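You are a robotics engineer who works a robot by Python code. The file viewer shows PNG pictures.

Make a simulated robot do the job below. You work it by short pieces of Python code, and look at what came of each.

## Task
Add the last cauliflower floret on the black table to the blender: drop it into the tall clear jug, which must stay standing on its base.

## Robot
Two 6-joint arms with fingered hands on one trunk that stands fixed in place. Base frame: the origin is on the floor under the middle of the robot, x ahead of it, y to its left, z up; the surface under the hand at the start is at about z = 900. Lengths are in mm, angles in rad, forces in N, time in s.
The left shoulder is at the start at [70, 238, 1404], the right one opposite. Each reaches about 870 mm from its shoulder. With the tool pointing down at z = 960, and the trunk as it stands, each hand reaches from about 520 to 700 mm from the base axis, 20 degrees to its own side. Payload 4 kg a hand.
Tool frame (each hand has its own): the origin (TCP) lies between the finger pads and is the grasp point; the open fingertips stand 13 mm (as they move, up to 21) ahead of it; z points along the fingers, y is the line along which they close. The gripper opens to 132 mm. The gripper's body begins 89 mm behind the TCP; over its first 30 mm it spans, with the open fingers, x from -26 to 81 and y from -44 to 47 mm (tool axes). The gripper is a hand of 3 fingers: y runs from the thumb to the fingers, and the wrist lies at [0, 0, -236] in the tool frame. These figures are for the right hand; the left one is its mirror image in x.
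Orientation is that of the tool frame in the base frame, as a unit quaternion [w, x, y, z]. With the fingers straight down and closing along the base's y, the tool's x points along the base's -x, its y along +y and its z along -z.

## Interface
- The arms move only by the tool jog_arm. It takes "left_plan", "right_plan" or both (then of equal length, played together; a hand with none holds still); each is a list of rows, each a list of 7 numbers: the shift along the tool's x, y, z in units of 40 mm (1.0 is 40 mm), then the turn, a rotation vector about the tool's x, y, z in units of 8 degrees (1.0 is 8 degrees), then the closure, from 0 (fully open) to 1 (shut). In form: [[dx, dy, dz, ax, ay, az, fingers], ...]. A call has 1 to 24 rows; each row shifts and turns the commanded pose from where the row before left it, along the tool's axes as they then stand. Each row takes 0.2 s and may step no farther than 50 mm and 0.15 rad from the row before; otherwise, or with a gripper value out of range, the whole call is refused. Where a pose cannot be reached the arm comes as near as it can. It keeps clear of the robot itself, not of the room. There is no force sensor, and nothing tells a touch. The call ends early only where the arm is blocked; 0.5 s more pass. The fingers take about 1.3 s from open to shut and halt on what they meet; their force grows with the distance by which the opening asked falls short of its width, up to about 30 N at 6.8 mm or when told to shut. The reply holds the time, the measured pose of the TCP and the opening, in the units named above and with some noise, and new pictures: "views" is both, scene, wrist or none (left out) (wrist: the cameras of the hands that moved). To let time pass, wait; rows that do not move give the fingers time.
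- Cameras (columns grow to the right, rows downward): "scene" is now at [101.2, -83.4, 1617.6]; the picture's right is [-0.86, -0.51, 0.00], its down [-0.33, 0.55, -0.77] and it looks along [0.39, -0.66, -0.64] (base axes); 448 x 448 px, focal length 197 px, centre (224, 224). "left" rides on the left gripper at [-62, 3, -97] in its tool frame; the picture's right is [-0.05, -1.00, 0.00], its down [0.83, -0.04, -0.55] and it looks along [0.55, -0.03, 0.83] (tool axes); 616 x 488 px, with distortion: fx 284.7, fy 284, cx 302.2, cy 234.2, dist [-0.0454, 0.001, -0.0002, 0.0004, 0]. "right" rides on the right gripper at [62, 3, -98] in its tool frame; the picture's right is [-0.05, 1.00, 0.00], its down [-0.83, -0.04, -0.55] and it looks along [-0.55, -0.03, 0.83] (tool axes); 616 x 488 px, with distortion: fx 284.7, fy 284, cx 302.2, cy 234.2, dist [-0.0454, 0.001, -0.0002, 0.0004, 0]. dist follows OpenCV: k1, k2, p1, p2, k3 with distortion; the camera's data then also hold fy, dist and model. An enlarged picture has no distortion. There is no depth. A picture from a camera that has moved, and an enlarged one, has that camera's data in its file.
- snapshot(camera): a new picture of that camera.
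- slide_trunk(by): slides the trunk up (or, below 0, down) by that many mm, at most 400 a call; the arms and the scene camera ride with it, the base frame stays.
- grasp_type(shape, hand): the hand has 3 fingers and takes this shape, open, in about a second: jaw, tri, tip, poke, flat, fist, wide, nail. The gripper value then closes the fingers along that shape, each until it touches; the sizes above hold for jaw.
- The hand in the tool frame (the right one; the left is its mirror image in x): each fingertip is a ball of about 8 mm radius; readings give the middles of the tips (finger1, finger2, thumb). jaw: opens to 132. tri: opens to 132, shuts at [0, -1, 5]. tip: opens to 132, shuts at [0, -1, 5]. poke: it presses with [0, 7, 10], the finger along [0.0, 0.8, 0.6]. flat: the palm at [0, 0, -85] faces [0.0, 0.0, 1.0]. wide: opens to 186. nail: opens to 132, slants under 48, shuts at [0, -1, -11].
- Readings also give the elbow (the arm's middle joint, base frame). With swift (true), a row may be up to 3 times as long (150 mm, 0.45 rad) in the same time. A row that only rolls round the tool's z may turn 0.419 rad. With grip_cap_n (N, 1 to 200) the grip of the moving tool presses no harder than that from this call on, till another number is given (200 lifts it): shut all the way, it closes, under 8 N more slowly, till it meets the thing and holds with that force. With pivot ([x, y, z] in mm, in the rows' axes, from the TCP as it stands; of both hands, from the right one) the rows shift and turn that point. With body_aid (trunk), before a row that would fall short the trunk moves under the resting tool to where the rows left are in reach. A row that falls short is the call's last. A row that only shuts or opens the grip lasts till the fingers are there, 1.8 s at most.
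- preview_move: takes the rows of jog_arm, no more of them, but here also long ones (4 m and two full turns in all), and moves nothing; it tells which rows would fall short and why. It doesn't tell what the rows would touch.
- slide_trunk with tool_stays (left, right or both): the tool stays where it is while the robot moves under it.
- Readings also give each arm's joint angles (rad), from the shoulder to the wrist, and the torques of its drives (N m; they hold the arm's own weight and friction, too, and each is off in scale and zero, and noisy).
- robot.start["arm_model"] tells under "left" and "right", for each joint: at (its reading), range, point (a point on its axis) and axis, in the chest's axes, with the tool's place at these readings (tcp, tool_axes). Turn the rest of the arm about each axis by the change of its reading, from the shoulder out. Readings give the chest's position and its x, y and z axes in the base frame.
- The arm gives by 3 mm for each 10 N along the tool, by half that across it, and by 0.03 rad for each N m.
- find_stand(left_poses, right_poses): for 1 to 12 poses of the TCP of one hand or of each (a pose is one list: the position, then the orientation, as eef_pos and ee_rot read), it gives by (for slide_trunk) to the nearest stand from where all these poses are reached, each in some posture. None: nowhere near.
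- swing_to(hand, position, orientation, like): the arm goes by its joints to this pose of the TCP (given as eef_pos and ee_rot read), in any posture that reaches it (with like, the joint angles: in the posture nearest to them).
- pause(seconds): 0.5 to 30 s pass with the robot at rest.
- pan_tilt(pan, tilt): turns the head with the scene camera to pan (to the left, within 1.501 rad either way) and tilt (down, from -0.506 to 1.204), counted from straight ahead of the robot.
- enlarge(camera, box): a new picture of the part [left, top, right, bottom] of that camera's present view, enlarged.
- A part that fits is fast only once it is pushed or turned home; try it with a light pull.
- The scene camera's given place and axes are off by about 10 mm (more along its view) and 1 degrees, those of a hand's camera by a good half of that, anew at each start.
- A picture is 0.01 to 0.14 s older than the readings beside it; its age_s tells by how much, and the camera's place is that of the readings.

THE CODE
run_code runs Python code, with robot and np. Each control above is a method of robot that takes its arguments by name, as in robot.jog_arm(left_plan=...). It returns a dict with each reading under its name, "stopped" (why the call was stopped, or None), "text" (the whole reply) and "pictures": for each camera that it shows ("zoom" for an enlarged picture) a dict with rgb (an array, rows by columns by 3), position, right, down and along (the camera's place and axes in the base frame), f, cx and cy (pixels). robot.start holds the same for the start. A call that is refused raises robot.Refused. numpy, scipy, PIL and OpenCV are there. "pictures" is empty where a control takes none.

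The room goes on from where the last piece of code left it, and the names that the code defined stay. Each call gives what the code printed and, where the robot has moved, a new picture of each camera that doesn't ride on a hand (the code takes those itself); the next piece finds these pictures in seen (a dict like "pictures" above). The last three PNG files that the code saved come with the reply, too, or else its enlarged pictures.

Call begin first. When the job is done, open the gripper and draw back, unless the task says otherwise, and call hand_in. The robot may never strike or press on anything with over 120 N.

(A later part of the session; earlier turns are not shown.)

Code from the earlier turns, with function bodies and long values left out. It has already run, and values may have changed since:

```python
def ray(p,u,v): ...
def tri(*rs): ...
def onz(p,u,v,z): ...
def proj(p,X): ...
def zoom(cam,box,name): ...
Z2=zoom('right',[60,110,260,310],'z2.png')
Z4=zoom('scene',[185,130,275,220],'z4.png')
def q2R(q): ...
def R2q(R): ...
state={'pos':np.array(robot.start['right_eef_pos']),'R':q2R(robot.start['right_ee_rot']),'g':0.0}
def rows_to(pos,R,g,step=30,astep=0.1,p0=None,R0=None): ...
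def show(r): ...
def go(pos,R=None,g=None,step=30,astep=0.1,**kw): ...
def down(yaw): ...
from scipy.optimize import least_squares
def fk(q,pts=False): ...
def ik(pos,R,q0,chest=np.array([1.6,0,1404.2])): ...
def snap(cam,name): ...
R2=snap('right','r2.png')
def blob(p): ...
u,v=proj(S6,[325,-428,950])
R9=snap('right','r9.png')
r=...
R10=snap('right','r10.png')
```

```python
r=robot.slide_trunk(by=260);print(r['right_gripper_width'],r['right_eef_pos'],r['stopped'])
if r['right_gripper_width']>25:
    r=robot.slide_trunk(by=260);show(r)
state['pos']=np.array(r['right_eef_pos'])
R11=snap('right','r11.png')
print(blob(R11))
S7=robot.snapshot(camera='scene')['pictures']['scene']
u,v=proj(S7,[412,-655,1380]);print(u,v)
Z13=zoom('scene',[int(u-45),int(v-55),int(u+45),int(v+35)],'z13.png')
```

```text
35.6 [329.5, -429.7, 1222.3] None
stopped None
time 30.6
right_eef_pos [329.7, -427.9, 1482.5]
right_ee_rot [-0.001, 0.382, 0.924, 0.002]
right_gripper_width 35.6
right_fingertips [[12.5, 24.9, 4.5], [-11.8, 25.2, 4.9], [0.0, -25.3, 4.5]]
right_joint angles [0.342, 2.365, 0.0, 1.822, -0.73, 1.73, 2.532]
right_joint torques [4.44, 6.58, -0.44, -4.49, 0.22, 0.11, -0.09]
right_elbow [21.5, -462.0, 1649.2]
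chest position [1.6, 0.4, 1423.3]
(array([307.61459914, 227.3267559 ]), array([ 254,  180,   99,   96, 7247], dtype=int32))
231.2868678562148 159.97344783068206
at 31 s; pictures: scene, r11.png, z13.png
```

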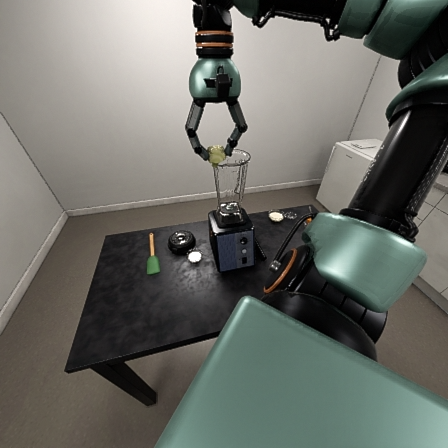

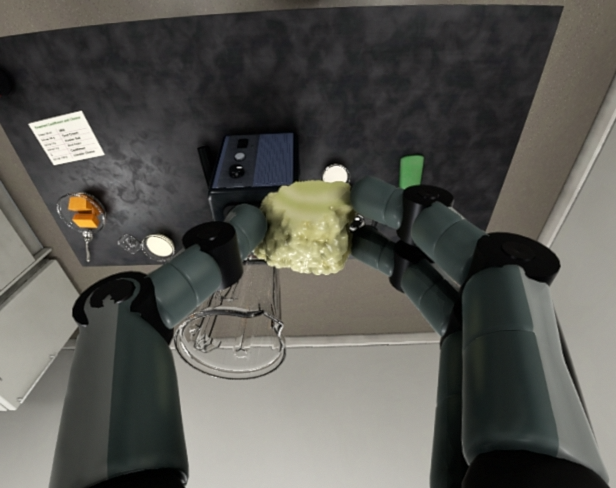

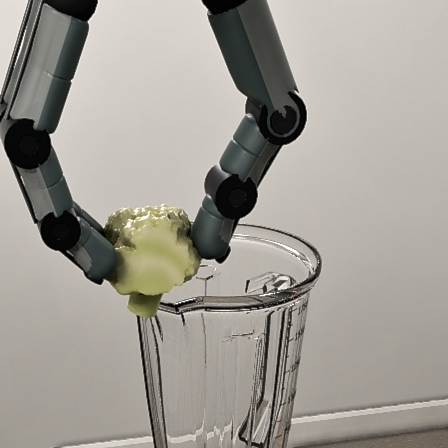

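```python
obs=[(Z2,[(120,240),(135,205),(170,176),(215,165),(270,173),(135,305),(290,405),(340,402),(390,375),(410,340)]),
(R11,[(175,345),(190,367),(215,377),(240,379),(270,371),(285,350),(215,308),(190,317)]),
(R2,[(0,240),(12,214),(40,204),(12,270),(45,297)])]
def fit(obs):
    def f(x):
        return [np.linalg.norm(onz(p,u,v,x[2])[:2]-x[:2])-x[3] for p,P in obs for u,v in P]
    s=least_squares(f,[412,-655,1385,70]);return s.x.round(1),s.fun.round(1)
print(fit(obs))
print(fit(obs+[(Z4,[(127,105),(150,80),(220,68),(280,76),(328,103),(310,135),(250,152)])]))
Z14=zoom('right',[15,95,120,180],'z14.png')
Z15=zoom('right',[150,270,310,400],'z15.png')
```

```text
(array([ 432.1, -676.5, 1366.5,   70.6]), array([-1.1, -1.3, -0.2,  0.7,  0.1, -0.9,  0.8, -0.5, -1.7, -1.6, -3.7,
        1.1,  0.8, -0.8, -1.8, -0.1,  5.3, -0.5, -0.6, -1.8,  1.3,  2.9,
        3.7]))
(array([ 414.7, -650.5, 1390.7,   65.5]), array([  4.3,   1.7,  -0.5,  -2.5,  -5.9,   6.7,   4.3,  -0.1,  -6.2,
        -9.2, -11.2,  -9.3,  -8.6,  -7.4,  -3.2,   2.9,   6.2,  -2. ,
        -3.6,  -3.4,   0.1,  -1.4,  -1.3,  -1.5,   7.6,  13.5,   8.3,
         3.6,   5.9,  12.1]))
at 31 s; pictures: z14.png, z15.png
```

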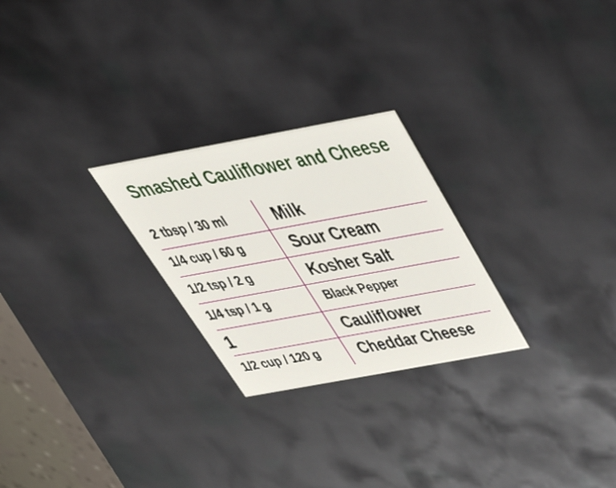

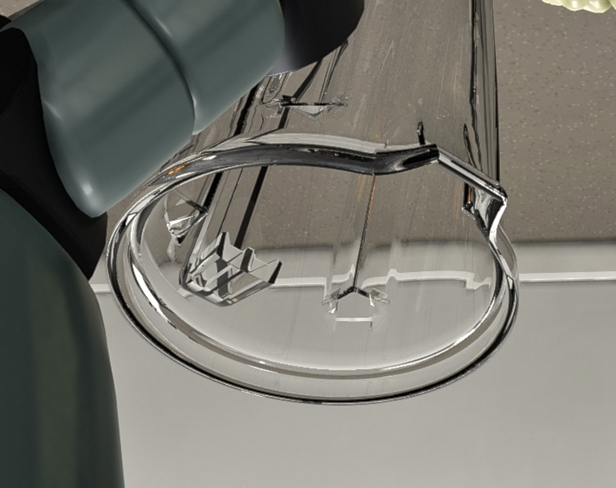

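```python
print(robot.preview_move(right_plan=rows_to([425,-668,1480],down(-45),1))['text'])
r=go([375,-550,1480],down(-45),step=15);print(r['right_gripper_width'])
R12=snap('right','r12.png')
r=go([422,-664,1480],down(-45),step=15);show(r)
R13=snap('right','r13.png')
S8=robot.snapshot(camera='scene')['pictures']['scene']
u,v=proj(S8,[420,-665,1420]);print(u,v)
Z16=zoom('scene',[int(u-50),int(v-50),int(u+50),int(v+50)],'z16.png')
```

```text
every row is in reach
right fingertips at the last pose, as now bent (base frame): [[434.0, -642.0, 1477.0], [452.0, -658.0, 1476.0], [407.0, -685.0, 1477.0]]
35.6
stopped None
time 35.8
right_eef_pos [420.9, -664.5, 1480.3]
right_ee_rot [0.001, 0.381, 0.924, -0.001]
right_gripper_width 35.6
right_fingertips [[12.5, 24.9, 4.5], [-12.4, 26.1, 4.1], [0.0, -25.3, 4.5]]
right_joint angles [-0.435, 2.344, 0.0, 0.628, -0.738, 1.836, 1.712]
right_joint torques [14.48, 8.39, -0.57, -3.86, -0.03, 0.04, -0.01]
right_elbow [190.9, -466.9, 1614.8]
chest position [4.6, -1.0, 1421.9]
231.16500720587152 146.5462772514345
at 36 s; pictures: scene, r12.png, r13.png, z16.png
```

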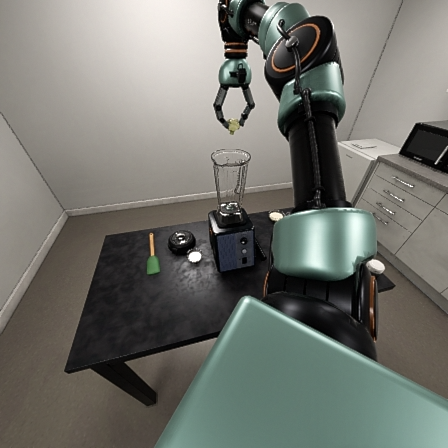

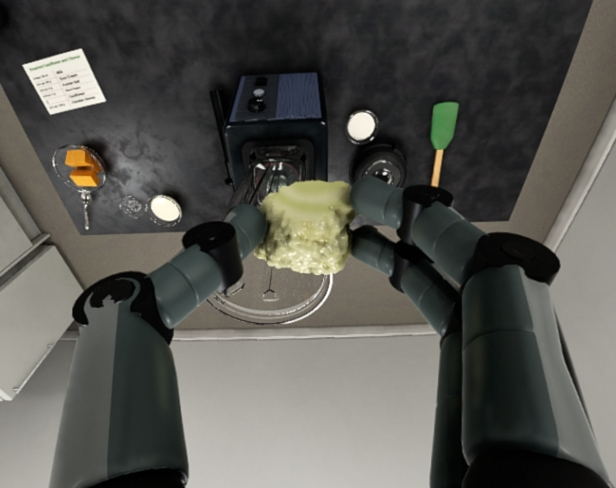

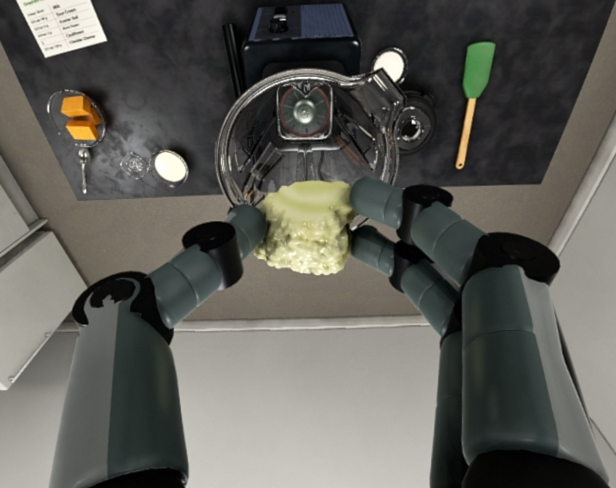

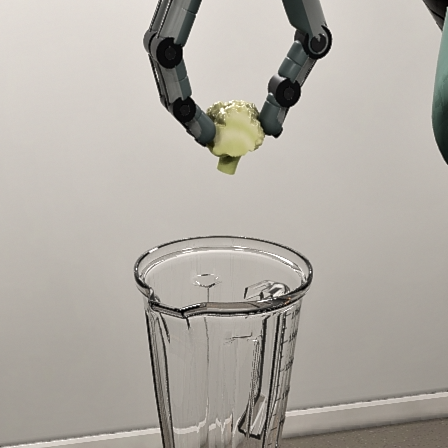

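```python
obs2=[obs[0],(Z15,[(106,260),(130,325),(220,380),(340,404),(450,380),(519,290),(140,187),(260,143)]),
(R12,[(215,308),(240,320),(275,324),(310,314),(332,290)]),
(R13,[(216,165),(222,128),(245,93),(275,74),(305,68),(398,160),(392,185),(224,198)])]
print(fit(obs2))
print(fit(obs2[1:]))
print('blade',tri(ray(R13,305,112),ray(Z2,403,147),ray(R2,155,181)))
```

```text
(array([ 435.5, -678.1, 1363.4,   71.5]), array([ 0.1,  0.1,  1.2,  2. ,  1.1, -0.4, -0.5, -2.1, -3.4, -2.9, -0.2,
        2.1,  1.2,  2.6,  0.1, -0.9,  1. ,  2.7, -1.6, -1.6, -0.6,  1.6,
        3. , -2.2, -2.9, -1.9, -0.8, -0. ,  2.1,  1.5, -0.2]))
(array([ 436.1, -677.1, 1363.9,   71.7]), array([ 0.4,  2.6,  1.2,  2. , -1.1, -2.2,  1.6,  2.8, -1.1, -1.5, -1.1,
        0.4,  1.6, -1.4, -2.3, -1.7, -0.9, -0.5,  0.6,  0. ,  0.6]))
blade (array([ 430.27613128, -674.00128626, 1157.87835406]), [3.3, 1.4, 2.6])
at 36 s; pictures: none, as the robot has not moved
```

```python
r=go([434,-676,1440],down(-45),step=12)
r=go([434,-676,1380],down(-45),step=10);show(r)
R14=snap('right','r14.png')
S9=robot.snapshot(camera='scene')['pictures']['scene']
u,v=proj(S9,[434,-676,1380]);print(u,v)
Z17=zoom('scene',[int(u-50),int(v-50),int(u+50),int(v+50)],'z17.png')
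```

```text
stopped None
time 38.7
right_eef_pos [434.5, -676.3, 1382.1]
right_ee_rot [0.001, 0.381, 0.924, -0.001]
right_gripper_width 35.6
right_fingertips [[12.5, 24.9, 4.5], [-12.4, 26.1, 4.1], [0.0, -25.3, 4.5]]
right_joint angles [-0.398, 2.203, 0.0, 0.892, -0.84, 1.609, 1.824]
right_joint torques [12.8, 9.46, -0.5, -4.34, 0.19, -0.01, -0.1]
right_elbow [172.4, -494.8, 1585.8]
chest position [4.0, -1.3, 1421.9]
228.71477952963224 156.7018584430972
at 39 s; pictures: scene, r14.png, z17.png
```

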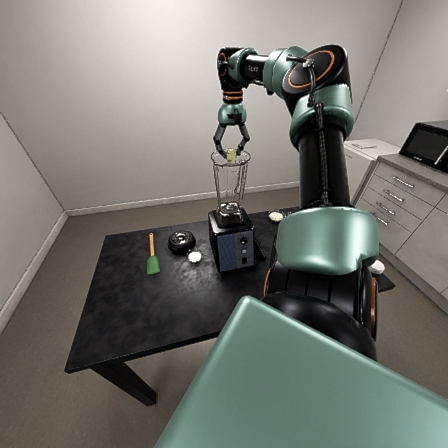

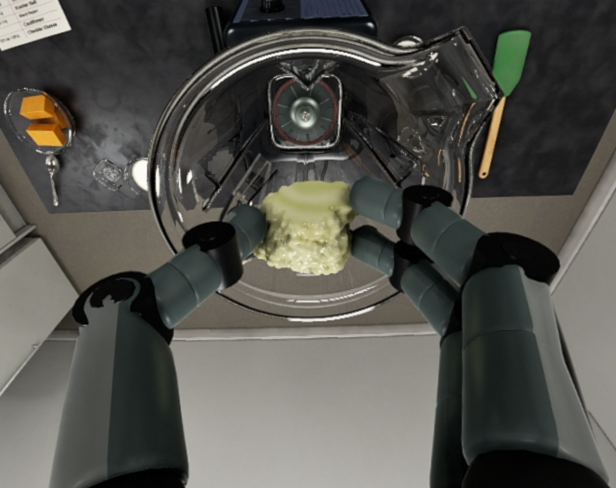

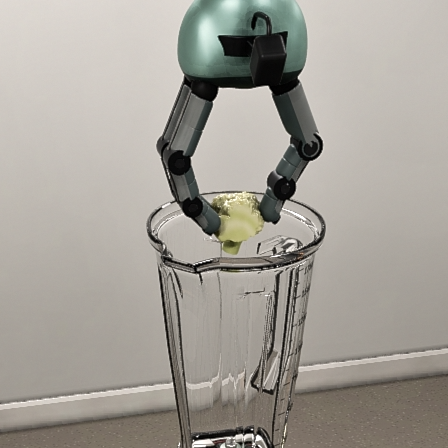

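```python
r=go([434,-676,1370],down(-45),step=6)
r=robot.jog_arm(right_plan=[[0,0,0,0,0,0,0.5]]);state['g']=0.5
r=robot.pause(seconds=1.5);show(r)
R15=snap('right','r15.png')
Z18=zoom('scene',[175,130,285,240],'z18.png')
```

```text
stopped None
time 42.8
right_eef_pos [433.8, -674.5, 1371.1]
right_ee_rot [0.001, 0.381, 0.924, -0.001]
right_gripper_width 65.9
right_fingertips [[12.2, 40.5, 5.5], [-12.6, 40.9, 6.0], [0.0, -41.8, 3.9]]
right_joint angles [-0.389, 2.187, 0.0, 0.922, -0.855, 1.588, 1.84]
right_joint torques [13.14, 9.51, -0.52, -3.99, 0.06, 0.12, -0.03]
right_elbow [168.5, -499.4, 1583.3]
chest position [4.1, -1.0, 1421.9]
at 43 s; pictures: scene, r15.png, z18.png
```

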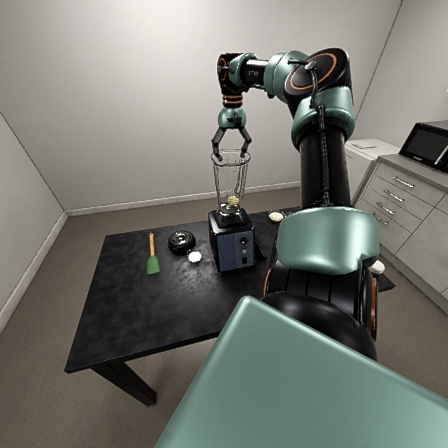

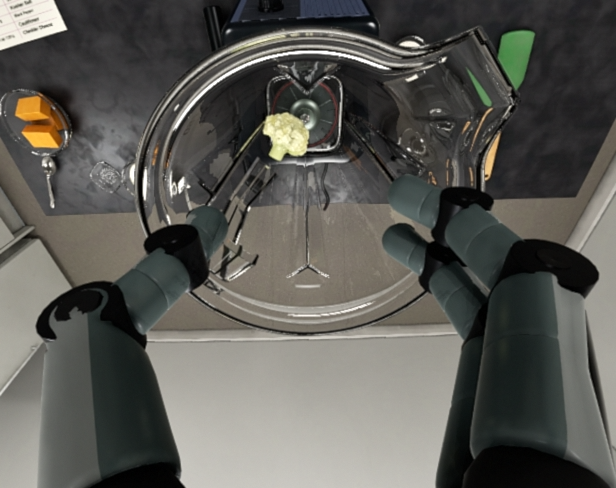

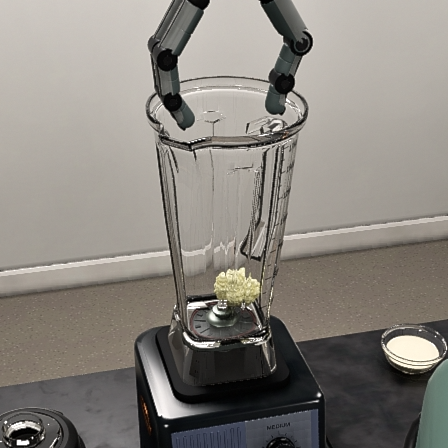

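```python
r=go([434,-676,1465],down(-45),step=15)
R16=snap('right','r16.png')
r=go([325,-480,1550],down(0),g=0.0,step=20)
r=robot.pause(seconds=3);show(r)
R17=snap('right','r17.png')
Z19=zoom('scene',[130,135,320,325],'z19.png')
```

```text
stopped None
time 50.7
right_eef_pos [324.1, -479.9, 1552.2]
right_ee_rot [-0.001, 0.0, 1.0, -0.001]
right_gripper_width 132.0
right_fingertips [[12.0, 74.2, 4.7], [-11.8, 74.2, 5.0], [-0.1, -74.5, 3.7]]
right_joint angles [0.278, 2.436, 0.0, 1.506, -0.723, 1.899, 1.525]
right_joint torques [4.91, 6.46, -0.29, -3.87, 0.08, 0.11, 0.0]
right_elbow [27.9, -445.4, 1662.4]
chest position [2.2, 0.9, 1422.9]
at 51 s; pictures: scene, r16.png, r17.png, z19.png
```

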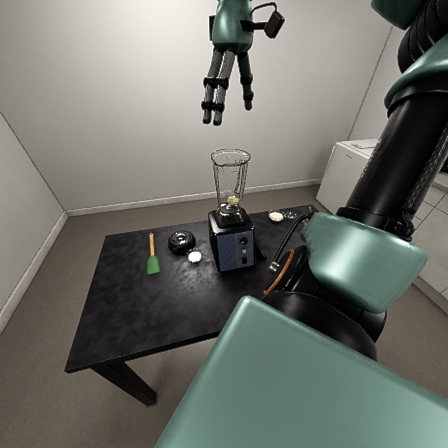

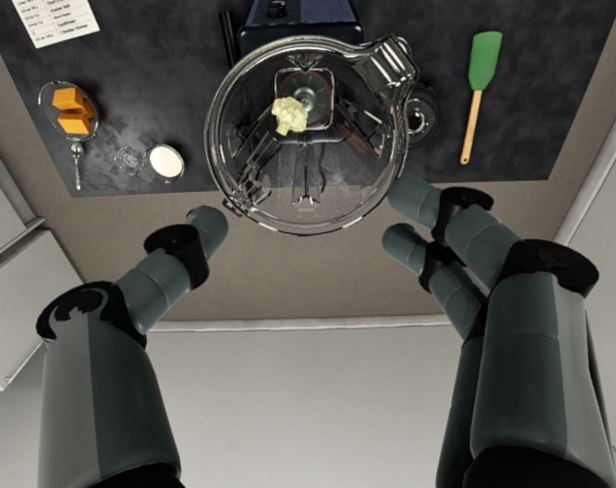

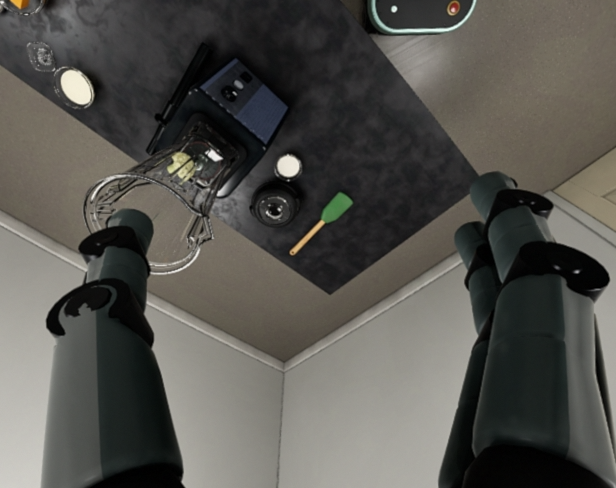

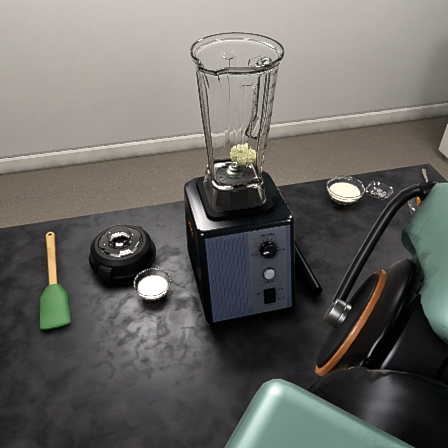

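Request:
hand_in()

```text
Handed in.
```

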